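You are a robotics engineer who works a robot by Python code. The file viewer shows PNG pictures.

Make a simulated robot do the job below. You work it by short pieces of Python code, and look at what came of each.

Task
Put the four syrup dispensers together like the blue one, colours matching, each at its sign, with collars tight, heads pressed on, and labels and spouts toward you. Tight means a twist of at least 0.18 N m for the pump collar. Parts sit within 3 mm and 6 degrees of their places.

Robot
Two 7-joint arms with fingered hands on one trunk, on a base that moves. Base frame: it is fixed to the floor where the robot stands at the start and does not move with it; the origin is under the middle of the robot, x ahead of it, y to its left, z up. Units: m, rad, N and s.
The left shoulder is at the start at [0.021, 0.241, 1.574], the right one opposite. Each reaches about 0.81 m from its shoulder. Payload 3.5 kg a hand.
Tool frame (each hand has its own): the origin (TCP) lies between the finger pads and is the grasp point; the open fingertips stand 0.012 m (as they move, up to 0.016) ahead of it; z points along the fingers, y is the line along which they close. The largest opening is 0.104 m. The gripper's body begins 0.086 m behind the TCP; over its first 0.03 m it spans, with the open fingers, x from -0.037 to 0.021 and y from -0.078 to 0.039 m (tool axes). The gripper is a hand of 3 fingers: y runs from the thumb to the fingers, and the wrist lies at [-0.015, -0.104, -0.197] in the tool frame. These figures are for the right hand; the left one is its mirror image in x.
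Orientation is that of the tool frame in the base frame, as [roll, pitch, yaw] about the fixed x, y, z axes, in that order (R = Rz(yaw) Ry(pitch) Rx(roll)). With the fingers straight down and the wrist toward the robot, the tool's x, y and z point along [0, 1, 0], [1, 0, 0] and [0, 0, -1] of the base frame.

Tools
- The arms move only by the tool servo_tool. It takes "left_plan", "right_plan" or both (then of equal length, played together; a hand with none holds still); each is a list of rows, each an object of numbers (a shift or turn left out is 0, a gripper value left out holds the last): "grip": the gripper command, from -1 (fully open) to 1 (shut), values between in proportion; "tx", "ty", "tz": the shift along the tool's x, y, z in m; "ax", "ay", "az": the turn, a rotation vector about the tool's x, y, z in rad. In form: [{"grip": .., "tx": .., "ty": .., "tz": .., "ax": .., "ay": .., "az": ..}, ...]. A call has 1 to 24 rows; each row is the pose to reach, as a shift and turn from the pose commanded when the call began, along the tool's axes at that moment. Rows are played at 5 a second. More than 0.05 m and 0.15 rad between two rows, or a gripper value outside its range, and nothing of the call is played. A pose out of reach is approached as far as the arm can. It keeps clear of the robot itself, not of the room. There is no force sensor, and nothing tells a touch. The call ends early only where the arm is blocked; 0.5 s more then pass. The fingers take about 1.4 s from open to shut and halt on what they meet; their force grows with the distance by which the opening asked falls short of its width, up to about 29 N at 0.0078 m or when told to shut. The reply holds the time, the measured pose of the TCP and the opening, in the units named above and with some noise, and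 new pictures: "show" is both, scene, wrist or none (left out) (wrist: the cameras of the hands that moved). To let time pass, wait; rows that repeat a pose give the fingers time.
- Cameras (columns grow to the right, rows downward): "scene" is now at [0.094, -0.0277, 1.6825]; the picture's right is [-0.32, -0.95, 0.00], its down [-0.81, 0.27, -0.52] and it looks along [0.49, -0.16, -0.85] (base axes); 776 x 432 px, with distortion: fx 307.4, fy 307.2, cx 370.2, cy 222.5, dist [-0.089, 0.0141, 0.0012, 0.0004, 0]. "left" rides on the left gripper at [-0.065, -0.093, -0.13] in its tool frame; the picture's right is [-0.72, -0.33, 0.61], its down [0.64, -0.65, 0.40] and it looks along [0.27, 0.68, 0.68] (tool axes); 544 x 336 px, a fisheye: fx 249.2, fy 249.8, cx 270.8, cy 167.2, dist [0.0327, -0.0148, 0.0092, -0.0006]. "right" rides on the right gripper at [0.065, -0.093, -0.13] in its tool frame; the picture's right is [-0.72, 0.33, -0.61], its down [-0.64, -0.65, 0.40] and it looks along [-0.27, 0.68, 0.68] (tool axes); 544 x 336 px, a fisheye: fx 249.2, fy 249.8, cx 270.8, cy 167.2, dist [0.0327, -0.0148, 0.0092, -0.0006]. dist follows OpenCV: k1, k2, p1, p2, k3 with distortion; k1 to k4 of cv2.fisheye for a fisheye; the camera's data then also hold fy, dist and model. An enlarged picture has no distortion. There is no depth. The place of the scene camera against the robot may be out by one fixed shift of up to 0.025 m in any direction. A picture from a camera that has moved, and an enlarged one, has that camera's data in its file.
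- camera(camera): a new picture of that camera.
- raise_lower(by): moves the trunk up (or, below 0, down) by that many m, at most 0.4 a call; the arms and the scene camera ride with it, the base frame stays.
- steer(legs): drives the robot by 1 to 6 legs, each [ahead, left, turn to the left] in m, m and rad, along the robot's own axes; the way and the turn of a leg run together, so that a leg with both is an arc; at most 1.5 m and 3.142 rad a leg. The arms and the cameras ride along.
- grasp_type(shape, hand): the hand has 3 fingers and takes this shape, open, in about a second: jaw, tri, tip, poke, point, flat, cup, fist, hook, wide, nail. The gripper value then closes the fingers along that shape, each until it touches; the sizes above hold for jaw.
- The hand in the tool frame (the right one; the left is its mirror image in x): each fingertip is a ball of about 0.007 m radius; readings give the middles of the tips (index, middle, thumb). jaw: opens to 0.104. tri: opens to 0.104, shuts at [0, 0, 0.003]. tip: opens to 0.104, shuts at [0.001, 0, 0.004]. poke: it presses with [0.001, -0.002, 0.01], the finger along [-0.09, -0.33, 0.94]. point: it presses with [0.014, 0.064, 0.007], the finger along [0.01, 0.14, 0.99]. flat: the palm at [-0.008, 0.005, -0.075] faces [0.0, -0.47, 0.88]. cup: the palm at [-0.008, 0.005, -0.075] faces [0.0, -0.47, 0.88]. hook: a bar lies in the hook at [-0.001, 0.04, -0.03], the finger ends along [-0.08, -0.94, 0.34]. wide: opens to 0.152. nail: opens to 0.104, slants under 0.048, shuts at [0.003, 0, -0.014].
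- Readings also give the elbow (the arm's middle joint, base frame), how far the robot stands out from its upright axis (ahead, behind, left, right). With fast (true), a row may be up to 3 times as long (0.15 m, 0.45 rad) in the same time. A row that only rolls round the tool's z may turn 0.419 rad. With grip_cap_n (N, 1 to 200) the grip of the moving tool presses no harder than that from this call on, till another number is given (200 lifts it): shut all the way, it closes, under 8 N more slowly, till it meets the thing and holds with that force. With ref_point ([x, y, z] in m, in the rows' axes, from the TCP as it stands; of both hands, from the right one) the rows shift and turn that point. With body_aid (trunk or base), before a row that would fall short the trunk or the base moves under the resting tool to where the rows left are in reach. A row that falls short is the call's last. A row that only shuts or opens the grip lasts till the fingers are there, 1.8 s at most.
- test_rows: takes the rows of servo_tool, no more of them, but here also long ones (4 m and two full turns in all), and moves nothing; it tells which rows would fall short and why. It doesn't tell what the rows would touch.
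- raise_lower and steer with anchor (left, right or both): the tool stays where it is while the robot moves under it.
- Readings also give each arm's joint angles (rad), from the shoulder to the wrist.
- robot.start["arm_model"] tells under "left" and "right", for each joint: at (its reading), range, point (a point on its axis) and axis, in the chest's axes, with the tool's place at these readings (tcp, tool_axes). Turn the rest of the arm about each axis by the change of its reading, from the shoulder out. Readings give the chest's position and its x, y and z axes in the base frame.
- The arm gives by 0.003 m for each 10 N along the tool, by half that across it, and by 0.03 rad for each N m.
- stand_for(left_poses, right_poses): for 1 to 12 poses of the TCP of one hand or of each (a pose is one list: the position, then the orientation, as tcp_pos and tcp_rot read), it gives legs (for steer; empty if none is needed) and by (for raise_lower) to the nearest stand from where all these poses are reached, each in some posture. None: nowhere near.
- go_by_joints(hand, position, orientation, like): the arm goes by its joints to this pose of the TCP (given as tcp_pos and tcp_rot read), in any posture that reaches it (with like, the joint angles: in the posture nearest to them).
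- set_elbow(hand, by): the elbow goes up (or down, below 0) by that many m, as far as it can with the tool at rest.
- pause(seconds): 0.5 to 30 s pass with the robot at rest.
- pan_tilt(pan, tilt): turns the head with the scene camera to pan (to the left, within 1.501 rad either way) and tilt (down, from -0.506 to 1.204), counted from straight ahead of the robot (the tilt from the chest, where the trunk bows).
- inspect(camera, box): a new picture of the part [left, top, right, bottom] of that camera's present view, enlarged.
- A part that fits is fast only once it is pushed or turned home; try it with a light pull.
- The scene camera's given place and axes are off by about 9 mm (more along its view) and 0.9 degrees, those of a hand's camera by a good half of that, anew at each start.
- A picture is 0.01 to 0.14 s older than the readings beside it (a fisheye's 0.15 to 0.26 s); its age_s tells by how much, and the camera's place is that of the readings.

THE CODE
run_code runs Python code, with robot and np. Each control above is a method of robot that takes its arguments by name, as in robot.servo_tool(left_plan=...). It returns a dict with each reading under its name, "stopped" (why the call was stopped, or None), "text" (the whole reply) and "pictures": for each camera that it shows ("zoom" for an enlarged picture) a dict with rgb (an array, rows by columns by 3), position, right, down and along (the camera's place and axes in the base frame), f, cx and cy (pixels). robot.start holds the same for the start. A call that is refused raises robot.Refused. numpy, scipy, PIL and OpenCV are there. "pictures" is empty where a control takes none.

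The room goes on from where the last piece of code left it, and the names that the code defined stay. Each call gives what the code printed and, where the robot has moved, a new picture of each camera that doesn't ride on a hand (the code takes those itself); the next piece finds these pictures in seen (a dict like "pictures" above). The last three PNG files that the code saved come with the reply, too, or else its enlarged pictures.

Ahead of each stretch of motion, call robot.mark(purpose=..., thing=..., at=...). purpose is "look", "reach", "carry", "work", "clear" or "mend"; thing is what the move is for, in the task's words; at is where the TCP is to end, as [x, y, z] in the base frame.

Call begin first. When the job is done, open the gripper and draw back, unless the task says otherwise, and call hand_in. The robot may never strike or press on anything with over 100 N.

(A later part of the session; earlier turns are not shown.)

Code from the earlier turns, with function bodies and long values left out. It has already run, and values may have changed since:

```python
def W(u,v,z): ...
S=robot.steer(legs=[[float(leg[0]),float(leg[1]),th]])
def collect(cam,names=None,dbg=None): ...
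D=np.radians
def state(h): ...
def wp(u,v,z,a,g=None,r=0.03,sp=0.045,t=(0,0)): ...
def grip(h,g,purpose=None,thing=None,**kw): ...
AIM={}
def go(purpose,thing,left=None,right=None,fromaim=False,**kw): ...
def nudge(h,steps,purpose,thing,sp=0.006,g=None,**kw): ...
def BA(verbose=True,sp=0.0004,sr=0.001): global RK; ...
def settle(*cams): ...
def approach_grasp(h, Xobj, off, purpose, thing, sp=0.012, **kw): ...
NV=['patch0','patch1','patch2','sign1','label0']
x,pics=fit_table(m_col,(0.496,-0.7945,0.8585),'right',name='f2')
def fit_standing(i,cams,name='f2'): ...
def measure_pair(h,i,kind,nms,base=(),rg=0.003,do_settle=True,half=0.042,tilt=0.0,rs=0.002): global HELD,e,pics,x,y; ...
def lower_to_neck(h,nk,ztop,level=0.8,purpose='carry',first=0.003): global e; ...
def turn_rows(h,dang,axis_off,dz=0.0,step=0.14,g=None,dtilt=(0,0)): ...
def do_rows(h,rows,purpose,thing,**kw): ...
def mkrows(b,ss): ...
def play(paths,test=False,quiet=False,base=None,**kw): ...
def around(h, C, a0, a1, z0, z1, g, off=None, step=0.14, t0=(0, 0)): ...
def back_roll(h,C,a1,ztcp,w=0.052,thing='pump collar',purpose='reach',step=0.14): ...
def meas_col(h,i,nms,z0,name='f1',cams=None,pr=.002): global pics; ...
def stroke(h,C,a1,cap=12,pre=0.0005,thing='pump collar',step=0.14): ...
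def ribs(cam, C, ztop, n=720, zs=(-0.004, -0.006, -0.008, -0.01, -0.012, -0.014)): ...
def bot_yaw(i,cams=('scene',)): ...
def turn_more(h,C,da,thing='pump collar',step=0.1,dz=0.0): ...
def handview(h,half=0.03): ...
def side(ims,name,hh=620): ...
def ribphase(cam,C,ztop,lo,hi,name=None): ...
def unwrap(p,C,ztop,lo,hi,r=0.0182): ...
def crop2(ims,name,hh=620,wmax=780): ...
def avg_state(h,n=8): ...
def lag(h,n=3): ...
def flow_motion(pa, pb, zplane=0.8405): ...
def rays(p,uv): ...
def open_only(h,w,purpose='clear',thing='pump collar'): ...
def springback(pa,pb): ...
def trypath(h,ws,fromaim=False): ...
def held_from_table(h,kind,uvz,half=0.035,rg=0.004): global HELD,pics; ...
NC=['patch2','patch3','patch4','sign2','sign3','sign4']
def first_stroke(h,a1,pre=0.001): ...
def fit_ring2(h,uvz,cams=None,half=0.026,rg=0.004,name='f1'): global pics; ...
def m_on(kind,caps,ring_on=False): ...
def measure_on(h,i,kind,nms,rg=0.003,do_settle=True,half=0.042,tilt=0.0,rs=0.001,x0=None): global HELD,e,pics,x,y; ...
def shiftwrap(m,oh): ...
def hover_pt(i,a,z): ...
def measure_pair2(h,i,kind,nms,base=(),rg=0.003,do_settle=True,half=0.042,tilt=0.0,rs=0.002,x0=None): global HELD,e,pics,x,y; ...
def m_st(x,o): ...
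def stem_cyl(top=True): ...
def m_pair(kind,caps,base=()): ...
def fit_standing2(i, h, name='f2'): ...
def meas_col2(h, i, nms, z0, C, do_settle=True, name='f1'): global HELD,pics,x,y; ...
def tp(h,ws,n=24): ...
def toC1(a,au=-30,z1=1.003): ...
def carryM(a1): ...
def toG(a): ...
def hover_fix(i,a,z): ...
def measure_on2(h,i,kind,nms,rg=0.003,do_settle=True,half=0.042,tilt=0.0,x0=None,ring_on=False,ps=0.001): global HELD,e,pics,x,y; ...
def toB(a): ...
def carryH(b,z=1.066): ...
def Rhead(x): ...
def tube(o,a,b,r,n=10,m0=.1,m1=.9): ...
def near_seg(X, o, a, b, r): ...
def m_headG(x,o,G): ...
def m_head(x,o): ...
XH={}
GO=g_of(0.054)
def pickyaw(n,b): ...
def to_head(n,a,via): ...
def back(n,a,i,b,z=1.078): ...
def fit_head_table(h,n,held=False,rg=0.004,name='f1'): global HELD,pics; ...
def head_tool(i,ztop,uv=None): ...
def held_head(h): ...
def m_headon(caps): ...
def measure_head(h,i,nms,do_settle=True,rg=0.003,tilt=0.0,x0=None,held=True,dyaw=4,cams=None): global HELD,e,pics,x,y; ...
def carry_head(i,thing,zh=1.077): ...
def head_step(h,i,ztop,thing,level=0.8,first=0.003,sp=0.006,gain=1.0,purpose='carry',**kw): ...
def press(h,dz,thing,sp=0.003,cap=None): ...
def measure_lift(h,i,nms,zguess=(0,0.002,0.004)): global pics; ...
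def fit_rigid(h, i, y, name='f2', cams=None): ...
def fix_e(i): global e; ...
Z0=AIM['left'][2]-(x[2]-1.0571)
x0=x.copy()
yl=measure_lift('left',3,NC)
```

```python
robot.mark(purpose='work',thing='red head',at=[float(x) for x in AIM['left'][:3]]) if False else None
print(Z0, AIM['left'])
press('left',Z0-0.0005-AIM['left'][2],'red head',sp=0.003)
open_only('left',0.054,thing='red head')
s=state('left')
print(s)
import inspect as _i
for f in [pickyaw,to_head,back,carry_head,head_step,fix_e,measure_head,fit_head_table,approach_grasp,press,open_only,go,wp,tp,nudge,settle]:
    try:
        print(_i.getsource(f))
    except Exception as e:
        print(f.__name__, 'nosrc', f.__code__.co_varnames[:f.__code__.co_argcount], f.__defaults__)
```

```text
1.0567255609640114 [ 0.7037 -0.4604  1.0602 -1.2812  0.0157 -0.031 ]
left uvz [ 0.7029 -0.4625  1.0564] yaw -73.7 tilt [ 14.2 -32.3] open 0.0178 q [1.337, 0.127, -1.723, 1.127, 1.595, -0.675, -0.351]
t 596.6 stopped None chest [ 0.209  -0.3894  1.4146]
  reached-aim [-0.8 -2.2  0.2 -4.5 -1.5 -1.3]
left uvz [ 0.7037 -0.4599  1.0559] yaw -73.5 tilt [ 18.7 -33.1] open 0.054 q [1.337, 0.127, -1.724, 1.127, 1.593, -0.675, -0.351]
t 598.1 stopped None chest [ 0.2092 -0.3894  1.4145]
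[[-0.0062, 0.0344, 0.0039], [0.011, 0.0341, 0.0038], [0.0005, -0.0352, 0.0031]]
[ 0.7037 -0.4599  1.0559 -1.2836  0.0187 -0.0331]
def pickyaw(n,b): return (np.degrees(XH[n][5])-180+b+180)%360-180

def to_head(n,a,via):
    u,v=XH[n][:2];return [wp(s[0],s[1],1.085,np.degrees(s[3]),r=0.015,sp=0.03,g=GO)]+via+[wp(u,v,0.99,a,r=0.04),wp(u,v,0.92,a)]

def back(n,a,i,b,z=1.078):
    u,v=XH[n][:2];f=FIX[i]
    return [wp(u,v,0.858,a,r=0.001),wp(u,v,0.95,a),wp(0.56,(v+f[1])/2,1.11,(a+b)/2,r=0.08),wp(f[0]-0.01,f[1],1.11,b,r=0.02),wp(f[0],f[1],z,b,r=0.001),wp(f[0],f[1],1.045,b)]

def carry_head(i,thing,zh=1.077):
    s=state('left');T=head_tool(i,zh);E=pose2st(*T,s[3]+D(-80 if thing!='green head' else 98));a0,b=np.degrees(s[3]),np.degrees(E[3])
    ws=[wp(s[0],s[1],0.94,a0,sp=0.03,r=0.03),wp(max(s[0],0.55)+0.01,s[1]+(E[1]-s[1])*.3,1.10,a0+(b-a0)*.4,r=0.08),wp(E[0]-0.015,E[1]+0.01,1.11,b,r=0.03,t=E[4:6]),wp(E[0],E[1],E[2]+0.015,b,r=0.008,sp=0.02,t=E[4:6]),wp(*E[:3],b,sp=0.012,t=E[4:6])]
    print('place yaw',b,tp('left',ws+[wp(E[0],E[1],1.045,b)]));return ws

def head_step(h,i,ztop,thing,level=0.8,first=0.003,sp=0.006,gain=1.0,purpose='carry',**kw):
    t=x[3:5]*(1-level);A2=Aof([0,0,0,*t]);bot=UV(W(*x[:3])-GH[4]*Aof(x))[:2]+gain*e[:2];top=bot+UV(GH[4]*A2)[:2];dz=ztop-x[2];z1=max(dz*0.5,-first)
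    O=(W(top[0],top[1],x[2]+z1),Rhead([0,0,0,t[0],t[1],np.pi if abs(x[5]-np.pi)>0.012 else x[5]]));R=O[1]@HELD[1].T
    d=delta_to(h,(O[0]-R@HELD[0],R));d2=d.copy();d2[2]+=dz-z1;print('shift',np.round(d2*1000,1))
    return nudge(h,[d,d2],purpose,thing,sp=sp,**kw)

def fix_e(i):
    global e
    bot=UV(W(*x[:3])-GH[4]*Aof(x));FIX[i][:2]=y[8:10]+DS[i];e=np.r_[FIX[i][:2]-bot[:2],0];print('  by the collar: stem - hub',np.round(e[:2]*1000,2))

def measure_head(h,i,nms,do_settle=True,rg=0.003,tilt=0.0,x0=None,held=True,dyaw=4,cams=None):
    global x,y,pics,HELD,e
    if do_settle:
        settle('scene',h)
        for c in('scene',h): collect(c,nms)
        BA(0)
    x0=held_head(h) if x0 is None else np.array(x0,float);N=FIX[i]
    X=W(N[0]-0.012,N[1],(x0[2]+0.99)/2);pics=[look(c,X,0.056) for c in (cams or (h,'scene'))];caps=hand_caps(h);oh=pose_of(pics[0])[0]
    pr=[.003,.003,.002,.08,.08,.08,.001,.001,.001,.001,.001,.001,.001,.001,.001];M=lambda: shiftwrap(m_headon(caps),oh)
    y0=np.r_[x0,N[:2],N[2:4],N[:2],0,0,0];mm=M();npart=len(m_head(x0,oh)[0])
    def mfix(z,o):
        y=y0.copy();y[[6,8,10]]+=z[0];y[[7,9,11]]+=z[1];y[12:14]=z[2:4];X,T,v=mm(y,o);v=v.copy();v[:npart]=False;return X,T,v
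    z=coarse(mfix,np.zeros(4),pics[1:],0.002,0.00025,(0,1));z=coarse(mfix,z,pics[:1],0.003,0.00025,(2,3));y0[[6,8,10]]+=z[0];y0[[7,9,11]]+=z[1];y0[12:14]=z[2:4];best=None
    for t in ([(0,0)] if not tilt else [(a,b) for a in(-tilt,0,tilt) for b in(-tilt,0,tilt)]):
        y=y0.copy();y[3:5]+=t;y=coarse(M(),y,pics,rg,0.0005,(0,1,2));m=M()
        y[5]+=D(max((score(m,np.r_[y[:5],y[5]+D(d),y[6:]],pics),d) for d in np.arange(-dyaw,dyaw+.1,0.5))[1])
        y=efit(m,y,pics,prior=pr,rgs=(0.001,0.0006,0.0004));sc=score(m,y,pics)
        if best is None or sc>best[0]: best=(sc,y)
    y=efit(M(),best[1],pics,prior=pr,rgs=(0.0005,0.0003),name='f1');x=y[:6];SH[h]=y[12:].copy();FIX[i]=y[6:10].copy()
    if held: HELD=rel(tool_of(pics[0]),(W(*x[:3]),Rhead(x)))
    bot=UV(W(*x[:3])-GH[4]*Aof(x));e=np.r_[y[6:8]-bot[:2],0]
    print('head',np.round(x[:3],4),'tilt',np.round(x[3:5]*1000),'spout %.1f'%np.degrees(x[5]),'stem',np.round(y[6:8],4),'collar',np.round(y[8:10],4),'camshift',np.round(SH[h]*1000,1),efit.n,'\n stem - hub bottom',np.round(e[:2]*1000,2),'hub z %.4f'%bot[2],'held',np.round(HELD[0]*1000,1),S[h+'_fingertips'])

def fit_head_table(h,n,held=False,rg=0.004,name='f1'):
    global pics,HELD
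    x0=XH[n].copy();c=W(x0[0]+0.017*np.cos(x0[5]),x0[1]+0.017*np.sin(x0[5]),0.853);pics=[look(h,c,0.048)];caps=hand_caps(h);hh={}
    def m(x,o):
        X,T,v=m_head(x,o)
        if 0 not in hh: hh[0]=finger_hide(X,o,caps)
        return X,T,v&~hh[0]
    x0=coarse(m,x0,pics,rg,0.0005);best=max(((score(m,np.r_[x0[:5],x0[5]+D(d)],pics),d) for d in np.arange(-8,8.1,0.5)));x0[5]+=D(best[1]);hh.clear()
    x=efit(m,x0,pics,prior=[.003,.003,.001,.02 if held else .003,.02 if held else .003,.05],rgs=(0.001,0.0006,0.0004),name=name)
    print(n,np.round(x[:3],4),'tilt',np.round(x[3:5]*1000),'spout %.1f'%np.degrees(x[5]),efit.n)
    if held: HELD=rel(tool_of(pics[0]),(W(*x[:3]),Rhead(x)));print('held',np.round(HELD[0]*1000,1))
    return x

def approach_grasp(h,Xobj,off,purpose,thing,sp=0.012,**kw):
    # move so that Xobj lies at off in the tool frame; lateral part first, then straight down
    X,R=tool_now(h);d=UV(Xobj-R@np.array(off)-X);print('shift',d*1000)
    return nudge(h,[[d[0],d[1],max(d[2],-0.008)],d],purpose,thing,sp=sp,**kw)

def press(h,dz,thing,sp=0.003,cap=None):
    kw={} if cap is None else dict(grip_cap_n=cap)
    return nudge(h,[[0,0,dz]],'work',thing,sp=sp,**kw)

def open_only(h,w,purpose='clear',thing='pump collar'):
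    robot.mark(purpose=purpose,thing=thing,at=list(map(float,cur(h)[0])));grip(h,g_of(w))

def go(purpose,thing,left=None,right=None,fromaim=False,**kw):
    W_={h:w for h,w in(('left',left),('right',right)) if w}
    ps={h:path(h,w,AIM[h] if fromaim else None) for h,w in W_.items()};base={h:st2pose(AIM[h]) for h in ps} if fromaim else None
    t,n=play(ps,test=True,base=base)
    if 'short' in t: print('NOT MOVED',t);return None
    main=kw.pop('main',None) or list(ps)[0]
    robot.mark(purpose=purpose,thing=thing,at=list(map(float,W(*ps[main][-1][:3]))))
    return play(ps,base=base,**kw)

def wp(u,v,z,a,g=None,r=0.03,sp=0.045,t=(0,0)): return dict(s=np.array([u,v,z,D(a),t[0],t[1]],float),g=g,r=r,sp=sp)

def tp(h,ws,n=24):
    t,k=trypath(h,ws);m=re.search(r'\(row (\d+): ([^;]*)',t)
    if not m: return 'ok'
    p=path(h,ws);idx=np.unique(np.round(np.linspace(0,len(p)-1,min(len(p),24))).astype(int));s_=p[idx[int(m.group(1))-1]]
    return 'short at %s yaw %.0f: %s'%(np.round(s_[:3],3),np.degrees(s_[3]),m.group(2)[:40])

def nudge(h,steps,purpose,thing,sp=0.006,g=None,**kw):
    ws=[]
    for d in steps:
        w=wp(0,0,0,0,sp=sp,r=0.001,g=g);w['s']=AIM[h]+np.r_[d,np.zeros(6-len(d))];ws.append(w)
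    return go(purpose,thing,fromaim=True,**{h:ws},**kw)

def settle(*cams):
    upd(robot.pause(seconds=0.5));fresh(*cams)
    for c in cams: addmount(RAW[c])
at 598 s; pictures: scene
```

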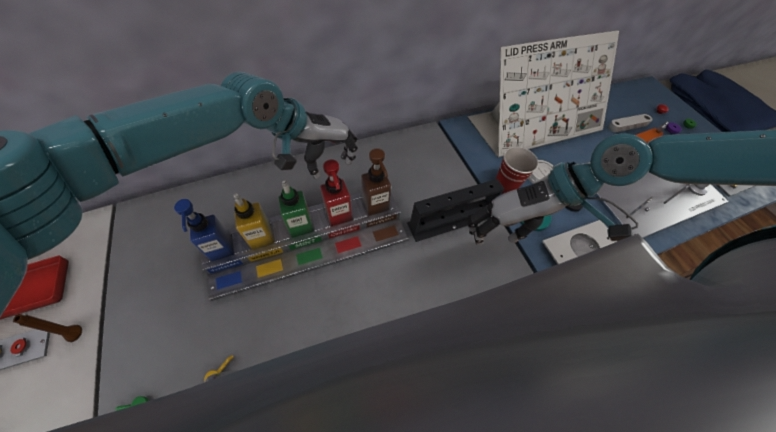

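```python
print(GO, XH['yellow'],XH['green'])
n='yellow';i=1
for b in(-70,-80):
    a=pickyaw(n,b)
    s=state('left')
    ws=to_head(n,a,[wp(0.66,-0.42,1.115,-60,r=0.04),wp(0.56,-0.22,1.10,5,r=0.08)]);ws[0]['s'][2]=1.095
    print(b,a,tp('left',ws),'|',tp('left',ws+back(n,a,i,b)))
```

```text
-0.03846153846153855 [ 0.4226 -0.1124  0.8613  0.     -0.     -0.9061] [ 0.4158  0.0382  0.8613 -0.0002 -0.      1.4234]
-70 58.08700134580056 ok | ok
-80 48.08700134580056 ok | ok
at 598 s; pictures: scene
```

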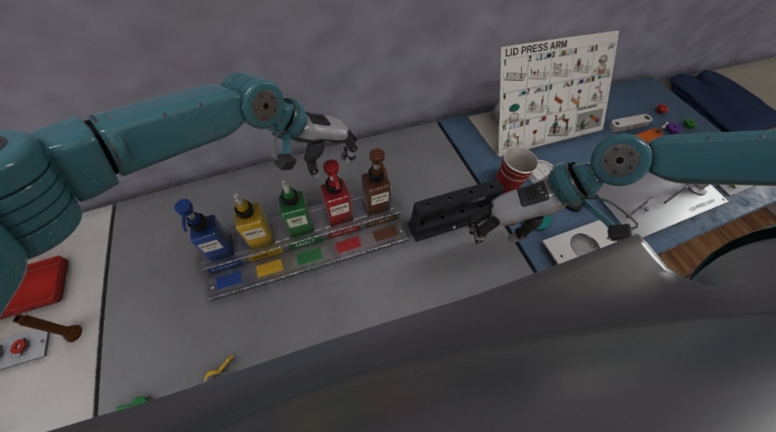

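```python
n='yellow';i=1;b=-75;a=pickyaw(n,b)
s=state('left')
ws=to_head(n,a,[wp(0.66,-0.42,1.115,-60,r=0.04),wp(0.56,-0.22,1.10,5,r=0.08)]);ws[0]['s'][2]=1.095
t=tp('left',ws+back(n,a,i,b));print(a,t)
if t=='ok':
    go('reach','yellow head',left=ws,fromaim=True)
    settle('left','scene')
    for c in('scene','left'): collect(c,NV)
    BA(0)
    xb=fit_head_table('left',n)
    print(S['left_fingertips'])
```

```text
53.08700134580056 ok
left uvz [ 0.4217 -0.1122  0.9216] yaw 52.9 tilt [-0.1  2.6] open 0.0539 q [0.737, 0.873, -1.97, 2.189, 0.108, -1.77, 2.644]
t 602.8 stopped None chest [ 0.21   -0.3906  1.4132]
  reached-aim [-0.8  0.2  1.6 -3.3 -0.1  2.6]
('left', 'g157') [ 0.4  0.5 -0.1  0.5 -0.   0.7] rms 0.61 n 12
('scene', 'g157') [-0.   0.  -0.   0.1  0.1 -0.1] rms 0.19 n 20
yellow [ 0.4222 -0.1127  0.8618] tilt [ 0. -1.] spout -52.1 [113]
[[-0.0062, 0.0344, 0.0039], [0.011, 0.0341, 0.0038], [0.0005, -0.0352, 0.0031]]
at 603 s; pictures: scene, f1.png
```

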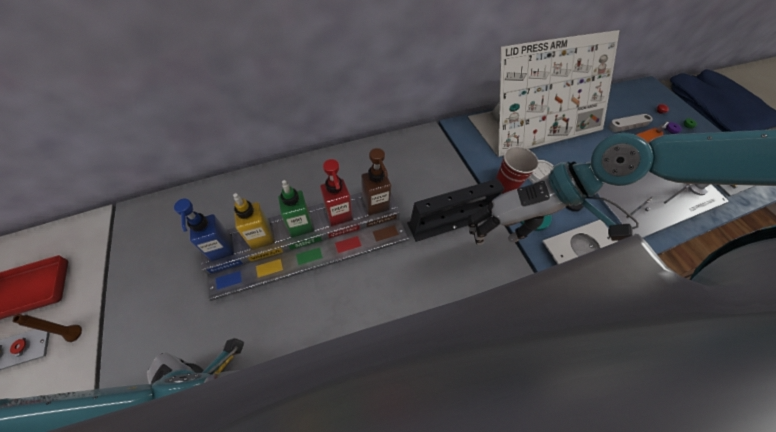

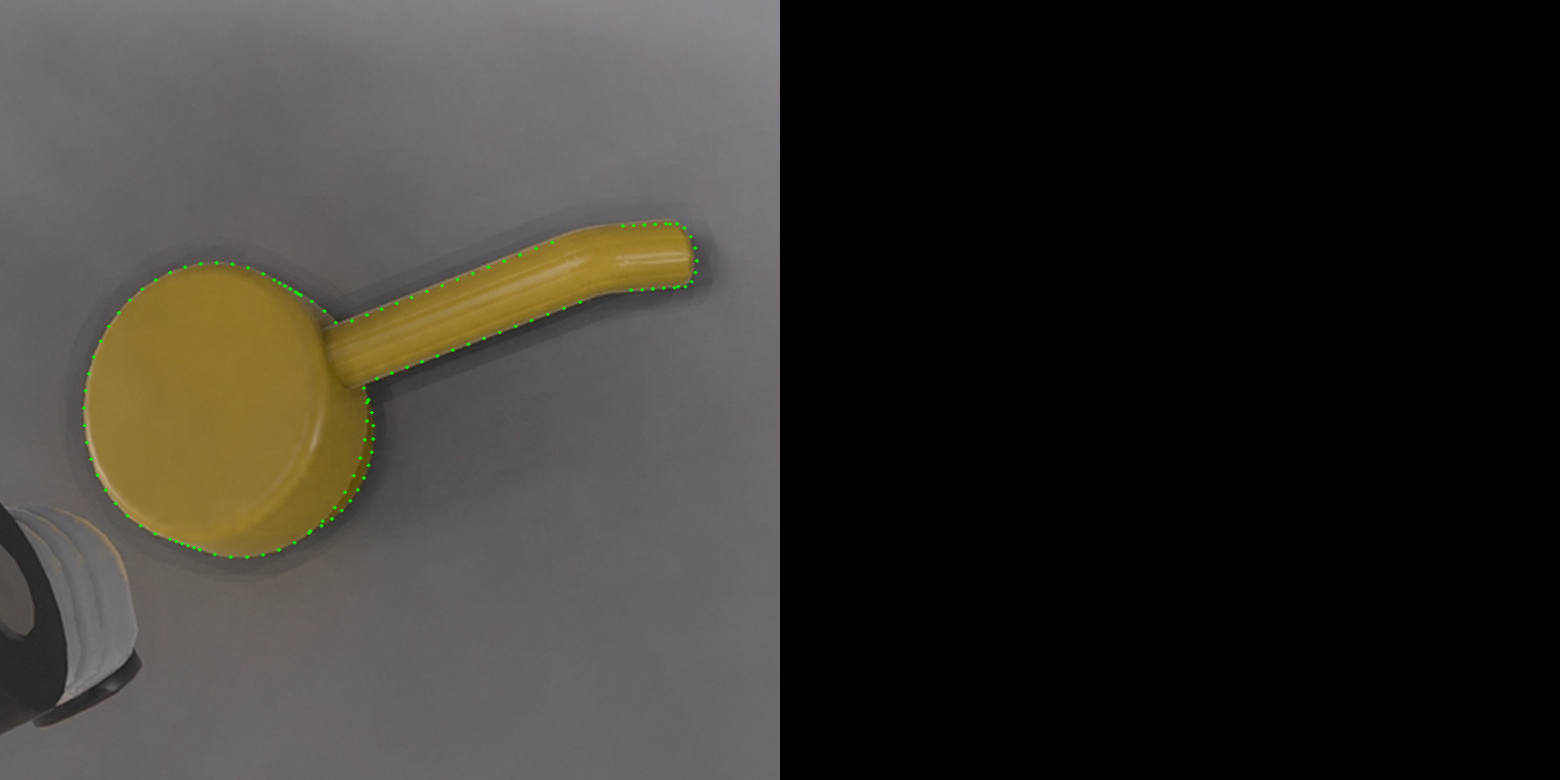

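```python
thing='yellow head'
approach_grasp('left',W(*xb[:3]),[0.002,-0.0012,-0.002],'reach',thing,sp=0.02)
grip('left',1,grip_cap_n=12)
settle('left')
xg=fit_head_table('left',n,held=True)
ws=carry_head(i,thing)
```

```text
shift [  2.3162   0.7882 -61.3695]
left uvz [ 0.4269 -0.1121  0.8586] yaw 52.9 tilt [-0.1  2.6] open 0.0539 q [0.665, 0.775, -1.981, 1.927, 0.077, -1.614, 2.684]
t 604.4 stopped None chest [ 0.2093 -0.3917  1.4136]
  reached-aim [ 2.  -0.5 -0.  -3.3 -0.1  2.6]
left uvz [ 0.4266 -0.1118  0.859 ] yaw 52.9 tilt [-0.1  2.6] open 0.0223 q [0.665, 0.777, -1.981, 1.93, 0.077, -1.614, 2.683]
t 606.1 stopped None chest [ 0.2093 -0.3918  1.4136]
[[-0.0063, 0.0164, 0.0044], [0.0117, 0.0176, 0.004], [0.0007, -0.0222, 0.0028]]
yellow [ 0.4218 -0.1108  0.862 ] tilt [ 2. -7.] spout -55.1 [83]
held [ 3.3 -1.6 -3. ]
place yaw -72.03067707343115 ok
at 607 s; pictures: scene, f1.png
```

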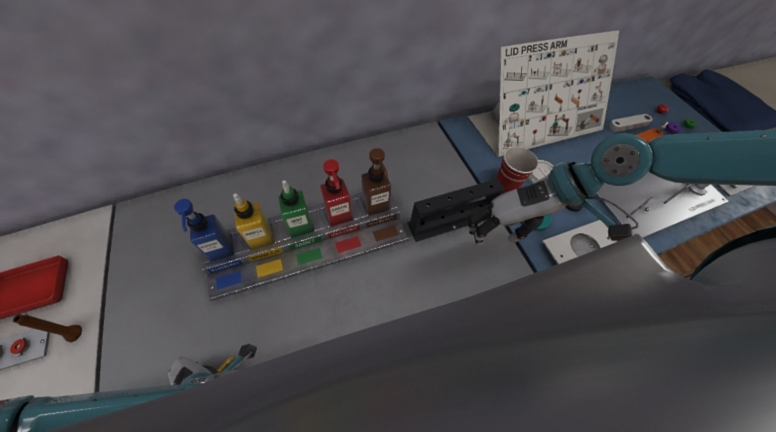

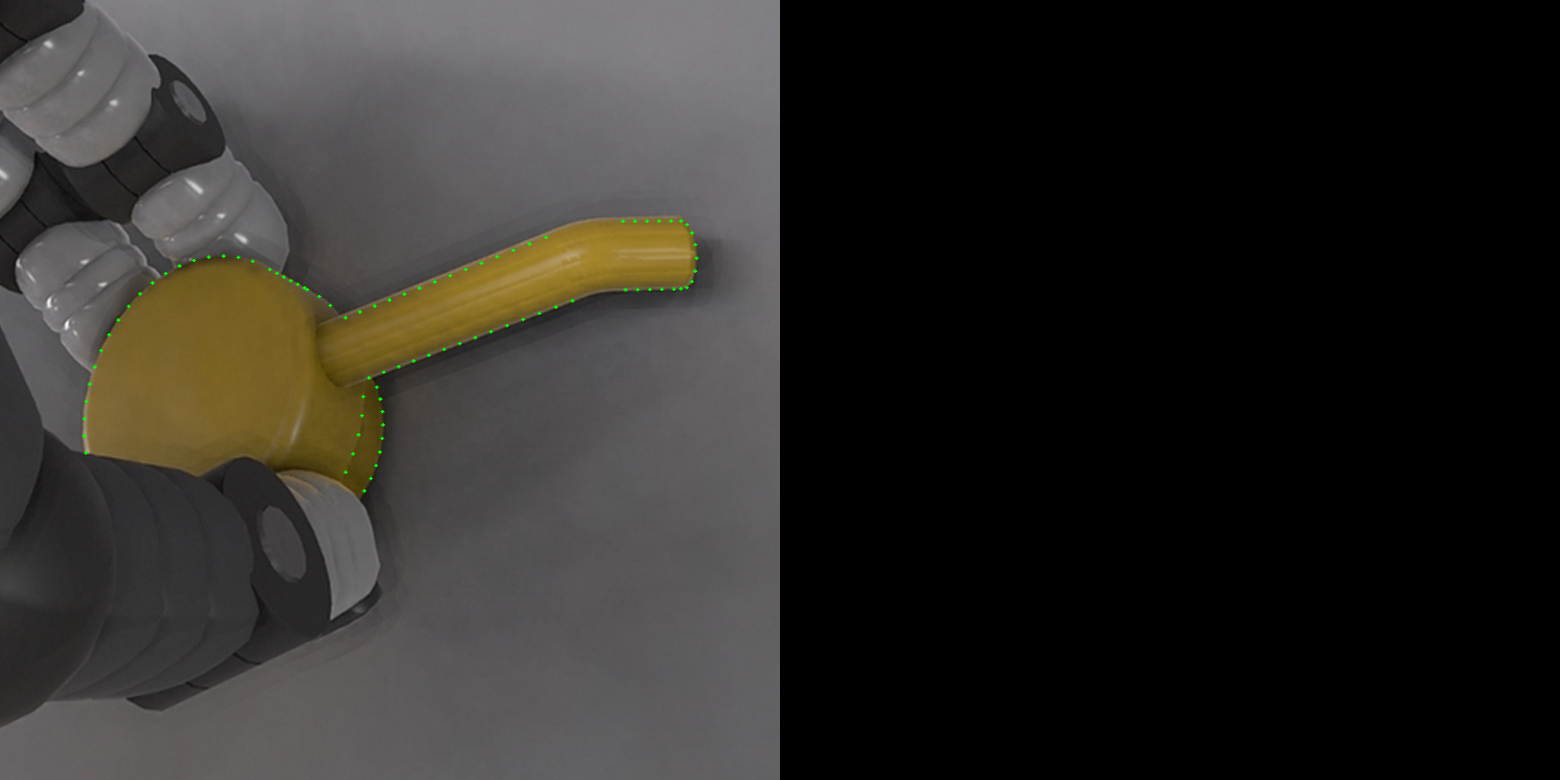

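```python
r=go('carry',thing,left=ws,fromaim=True)
measure_head('left',i,NV,tilt=0.02,rg=0.004)
fix_e(i)
```

```text
left uvz [ 0.7031 -0.2668  1.0735] yaw -72.0 tilt [ 8.1 -3.7] open 0.0212 q [1.485, 0.646, -1.876, 1.449, 1.95, -0.639, -0.696]
t 611.5 stopped None chest [ 0.2101 -0.3914  1.4126]
  reached-aim [ 1.4 -0.7 -0.5  0.4  1.4  0. ]
('left', 'g159') [ 0.1  0.1  0.2 -0.2 -0.4  0. ] rms 0.25 n 8
('scene', 'g159') [-0.  -0.   0.  -0.1  0.   0.1] rms 0.19 n 20
head [ 0.7041 -0.266   1.076 ] tilt [ 35. -18.] spout 180.1 stem [ 0.704  -0.2636] collar [ 0.7034 -0.2633] camshift [0.2 0.2 0. ] [309, 279] 
 stem - hub bottom [-0.47  1.67] hub z 1.0551 held [ 2.6 -0.9 -2.2] [[-0.0071, 0.0157, 0.0041], [0.0101, 0.0184, 0.0038], [0.0, -0.0211, 0.0035]]
  by the collar: stem - hub [-0.43  1.68]
at 612 s; pictures: scene, f1.png
```

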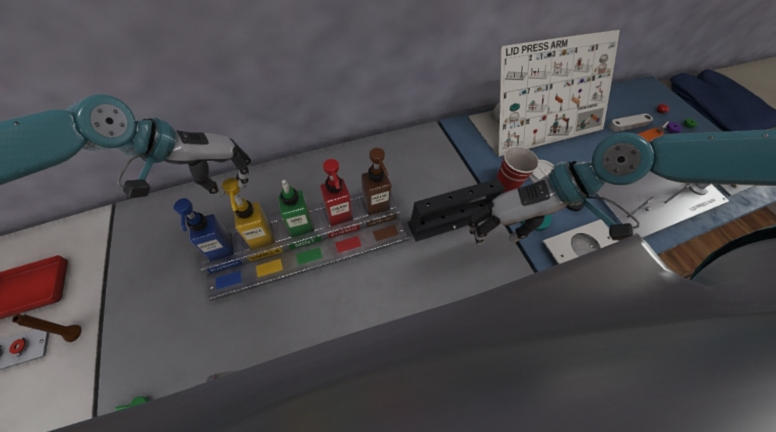

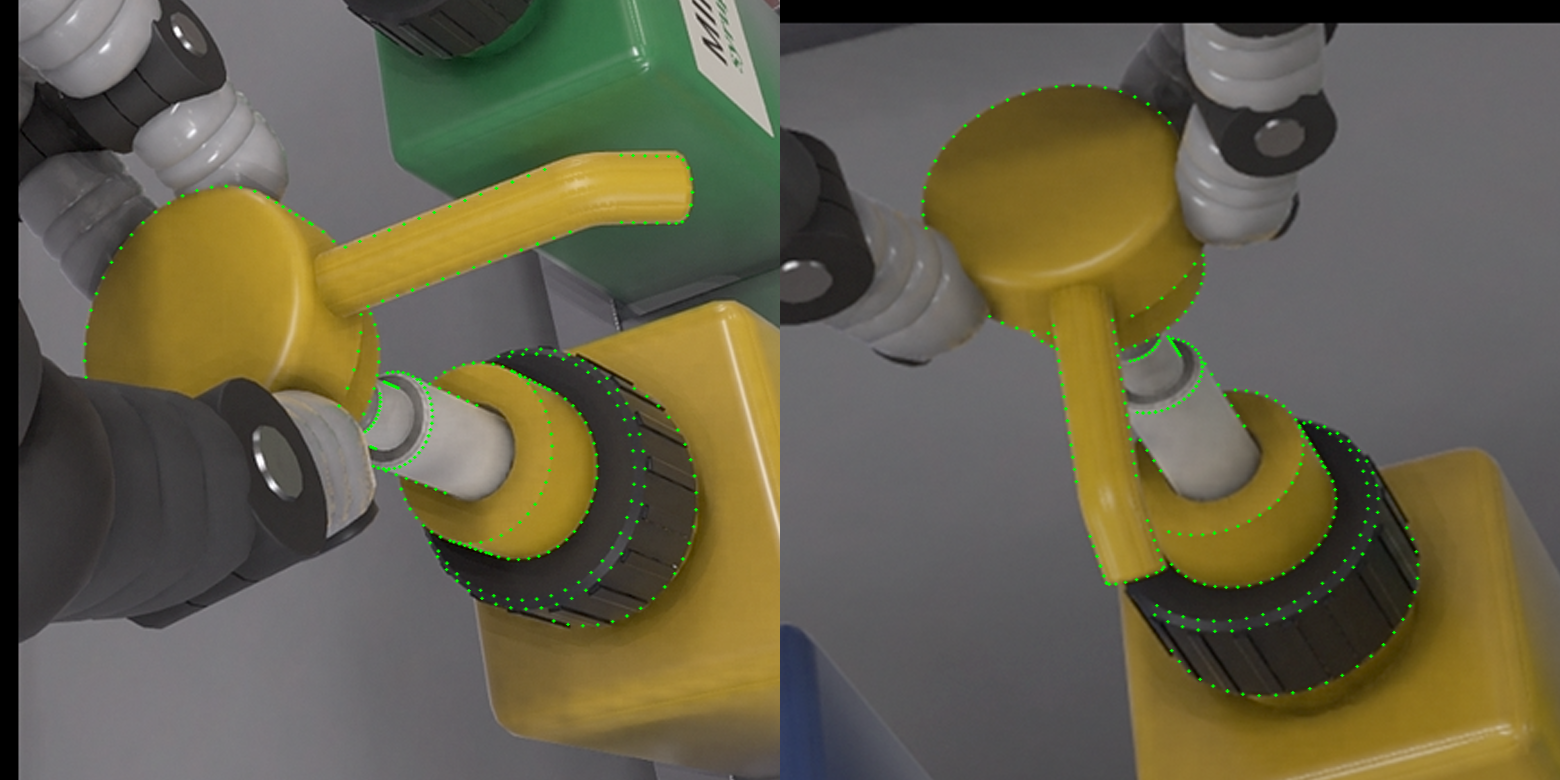

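```python
head_step('left',i,1.068,thing,level=0.7)
measure_head('left',i,NV,tilt=0.02)
fix_e(i)
```

```text
shift [ -0.2   2.1  -7.9   0.3 -24.8  12.7]
left uvz [ 0.7008 -0.2648  1.0665] yaw -72.1 tilt [-14.4  13.2] open 0.0212 q [1.447, 0.649, -1.848, 1.417, 1.983, -0.651, -0.749]
t 613.0 stopped None chest [ 0.2103 -0.3915  1.4125]
  reached-aim [-0.8 -0.8  0.4 -0.8  3.7  4.3]
('left', 'g160') [-0.2  0.2 -0.4  0.9  0.7  0.4] rms 0.25 n 8
('scene', 'g160') [-0.   0.   0.   0.  -0.   0.1] rms 0.24 n 20
head [ 0.7037 -0.2635  1.0681] tilt [11.  1.] spout 180.5 stem [ 0.7047 -0.2633] collar [ 0.7034 -0.2633] camshift [0.1 0.  0.3] [247, 251] 
 stem - hub bottom [ 1.01 -0.03] hub z 1.0472 held [ 2.7 -1.1 -1.9] [[-0.0071, 0.0157, 0.0041], [0.0101, 0.0184, 0.0038], [0.0, -0.0211, 0.0035]]
  by the collar: stem - hub [ 0.35 -0.24]
at 614 s; pictures: scene, f1.png
```

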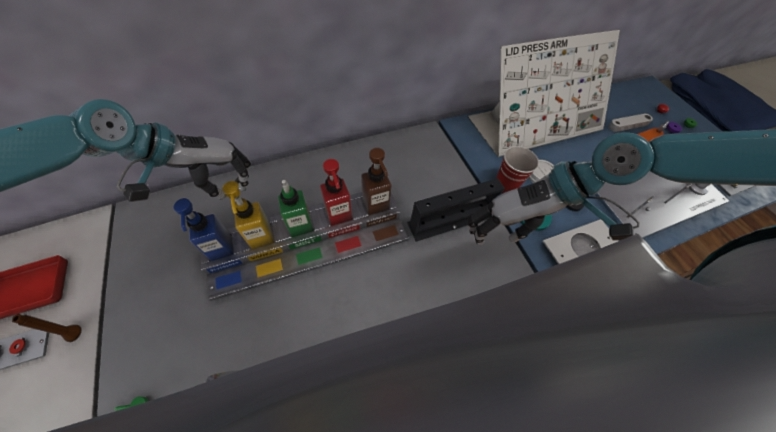

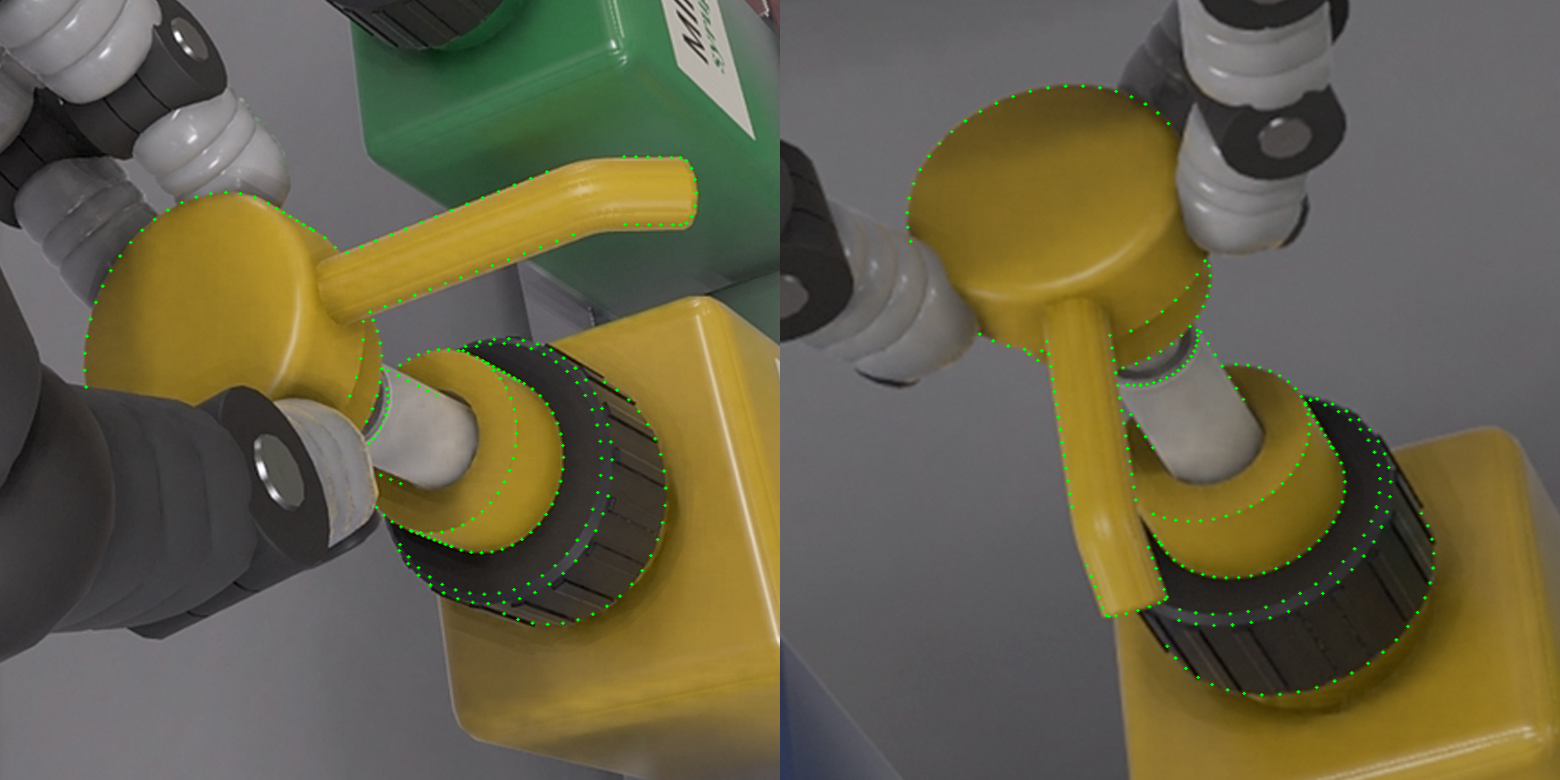

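```python
dz=1.0612-x[2]
nudge('left',[[e[0],e[1],-0.001],[e[0],e[1],dz]],'carry',thing,sp=0.004)
measure_head('left',i,NV,tilt=0.02)
fix_e(i)
```

```text
left uvz [ 0.702  -0.265   1.0582] yaw -72.1 tilt [-13.7  11.3] open 0.0212 q [1.429, 0.644, -1.845, 1.405, 1.981, -0.644, -0.761]
t 614.3 stopped None chest [ 0.2102 -0.3914  1.4125]
  reached-aim [ 0.1 -0.8 -1.1 -0.8  4.3  2.4]
('left', 'g161') [ 0.4 -0.2 -0.1 -0.3 -0.9 -0.4] rms 0.24 n 8
('scene', 'g161') [ 0.  -0.   0.1  0.   0.  -0. ] rms 0.22 n 20
head [ 0.7037 -0.2635  1.061 ] tilt [11.  1.] spout 180.6 stem [ 0.7042 -0.2634] collar [ 0.7035 -0.2632] camshift [ 0.2  0.1 -0. ] [232, 219] 
 stem - hub bottom [ 0.51 -0.12] hub z 1.0402 held [ 2.7 -1.1 -2.3] [[-0.0071, 0.0157, 0.0041], [0.0101, 0.0184, 0.0038], [0.0, -0.0211, 0.0035]]
  by the collar: stem - hub [ 0.44 -0.19]
at 615 s; pictures: scene, f1.png
```

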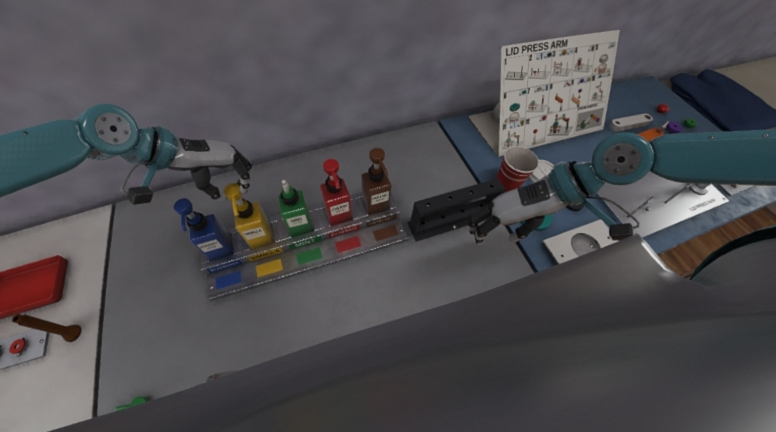

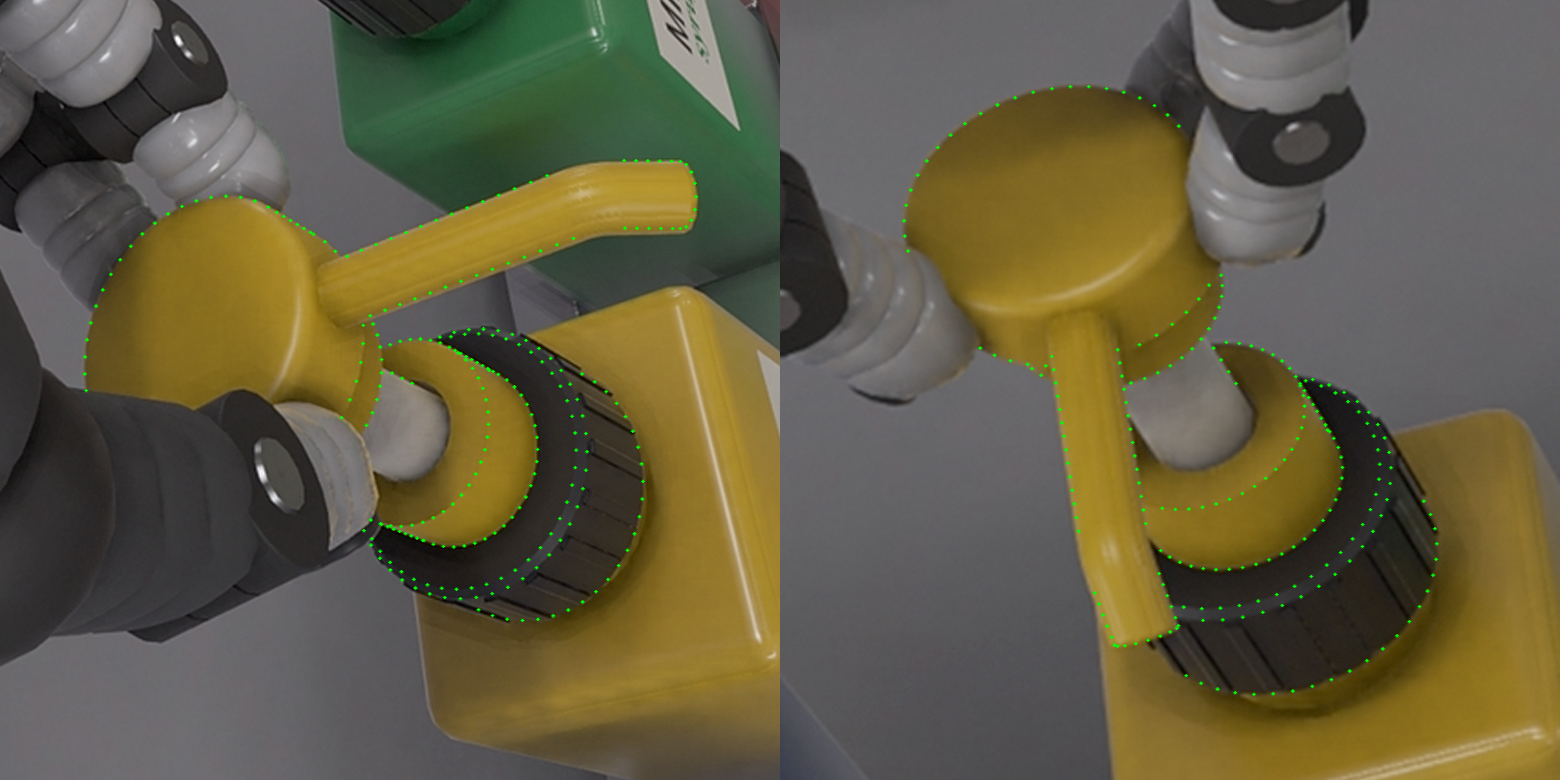

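```python
Z0=AIM['left'][2]-(x[2]-1.0571)
press('left',Z0-0.006-AIM['left'][2],thing,sp=0.003,cap=25)
x0=x.copy();x0[2]=1.0572
measure_head('left',i,NV,tilt=0.02,x0=x0)
```

```text
left uvz [ 0.7022 -0.2661  1.0544] yaw -71.8 tilt [-15.4   9.7] open 0.0183 q [1.412, 0.635, -1.834, 1.386, 1.983, -0.641, -0.773]
t 615.8 stopped None chest [ 0.2077 -0.3921  1.4123]
  reached-aim [ 0.4 -1.8  5.   3.2  2.7  0.7]
('left', 'g162') [-0.6  0.4  0.1  0.5  1.2 -0.4] rms 0.38 n 8
('scene', 'g162') [-0.  -0.   0.1  0.1  0.  -0.1] rms 0.23 n 20
head [ 0.7045 -0.2641  1.057 ] tilt [7. 9.] spout 181.9 stem [ 0.7045 -0.2639] collar [ 0.7038 -0.2637] camshift [-0.1  0.3  0.4] [232, 206] 
 stem - hub bottom [0.12 0.08] hub z 1.0361 held [ 2.8 -1.  -2.5] [[-0.0064, 0.0159, 0.0043], [0.0126, 0.016, 0.003], [-0.0009, -0.0214, 0.0032]]
at 616 s; pictures: scene, f1.png
```

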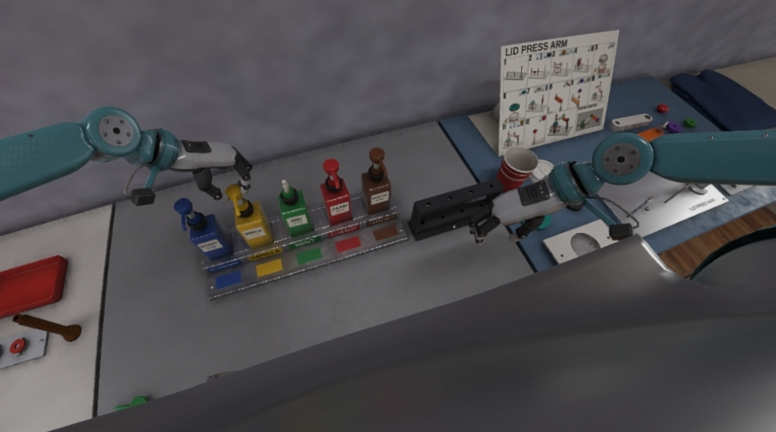

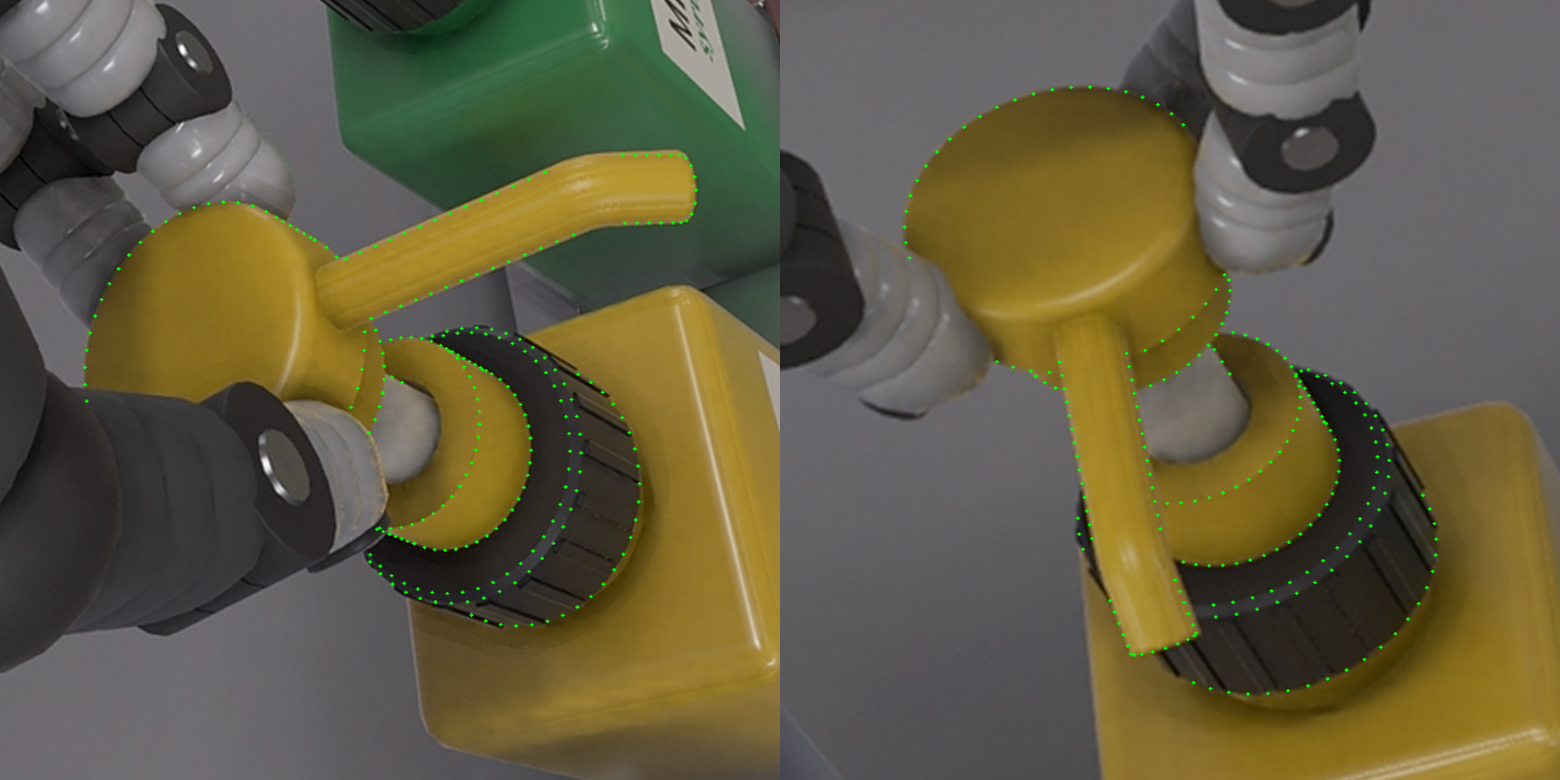

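```python
press('left',Z0+0.0035-AIM['left'][2],thing,sp=0.004)
yl=measure_lift('left',i,NV)
fit_rigid('left',i,yl)
```

```text
left uvz [ 0.7016 -0.2653  1.057 ] yaw -72.0 tilt [-12.8  14.8] open 0.018 q [1.438, 0.637, -1.862, 1.395, 2.007, -0.637, -0.777]
t 617.4 stopped None chest [ 0.2112 -0.3903  1.4111]
  reached-aim [-0.3 -1.1 -1.9  0.2  5.3  5.8]
('left', 'g163') [-0.4  0.1 -0.5  0.8  1.  -0.7] rms 0.31 n 8
('scene', 'g163') [ 0.   0.  -0.  -0.1 -0.1 -0. ] rms 0.21 n 20
head [ 0.7052 -0.2633  1.0595] tilt [ 4. 19.] spout 181.6 bottle lifted 2.6 mm head above its seat -0.2 mm stem [ 0.7042 -0.2634] [227, 214]
shift [0.7 0.5 2.1] lean [0. 7.] head above seat -0.07 mm head lean on stem [9. 7.] spout 181.5 label 178.0 cam [0.3 0.1 0.1] [333, 302]
at 618 s; pictures: scene, f1.png, f2.png
```

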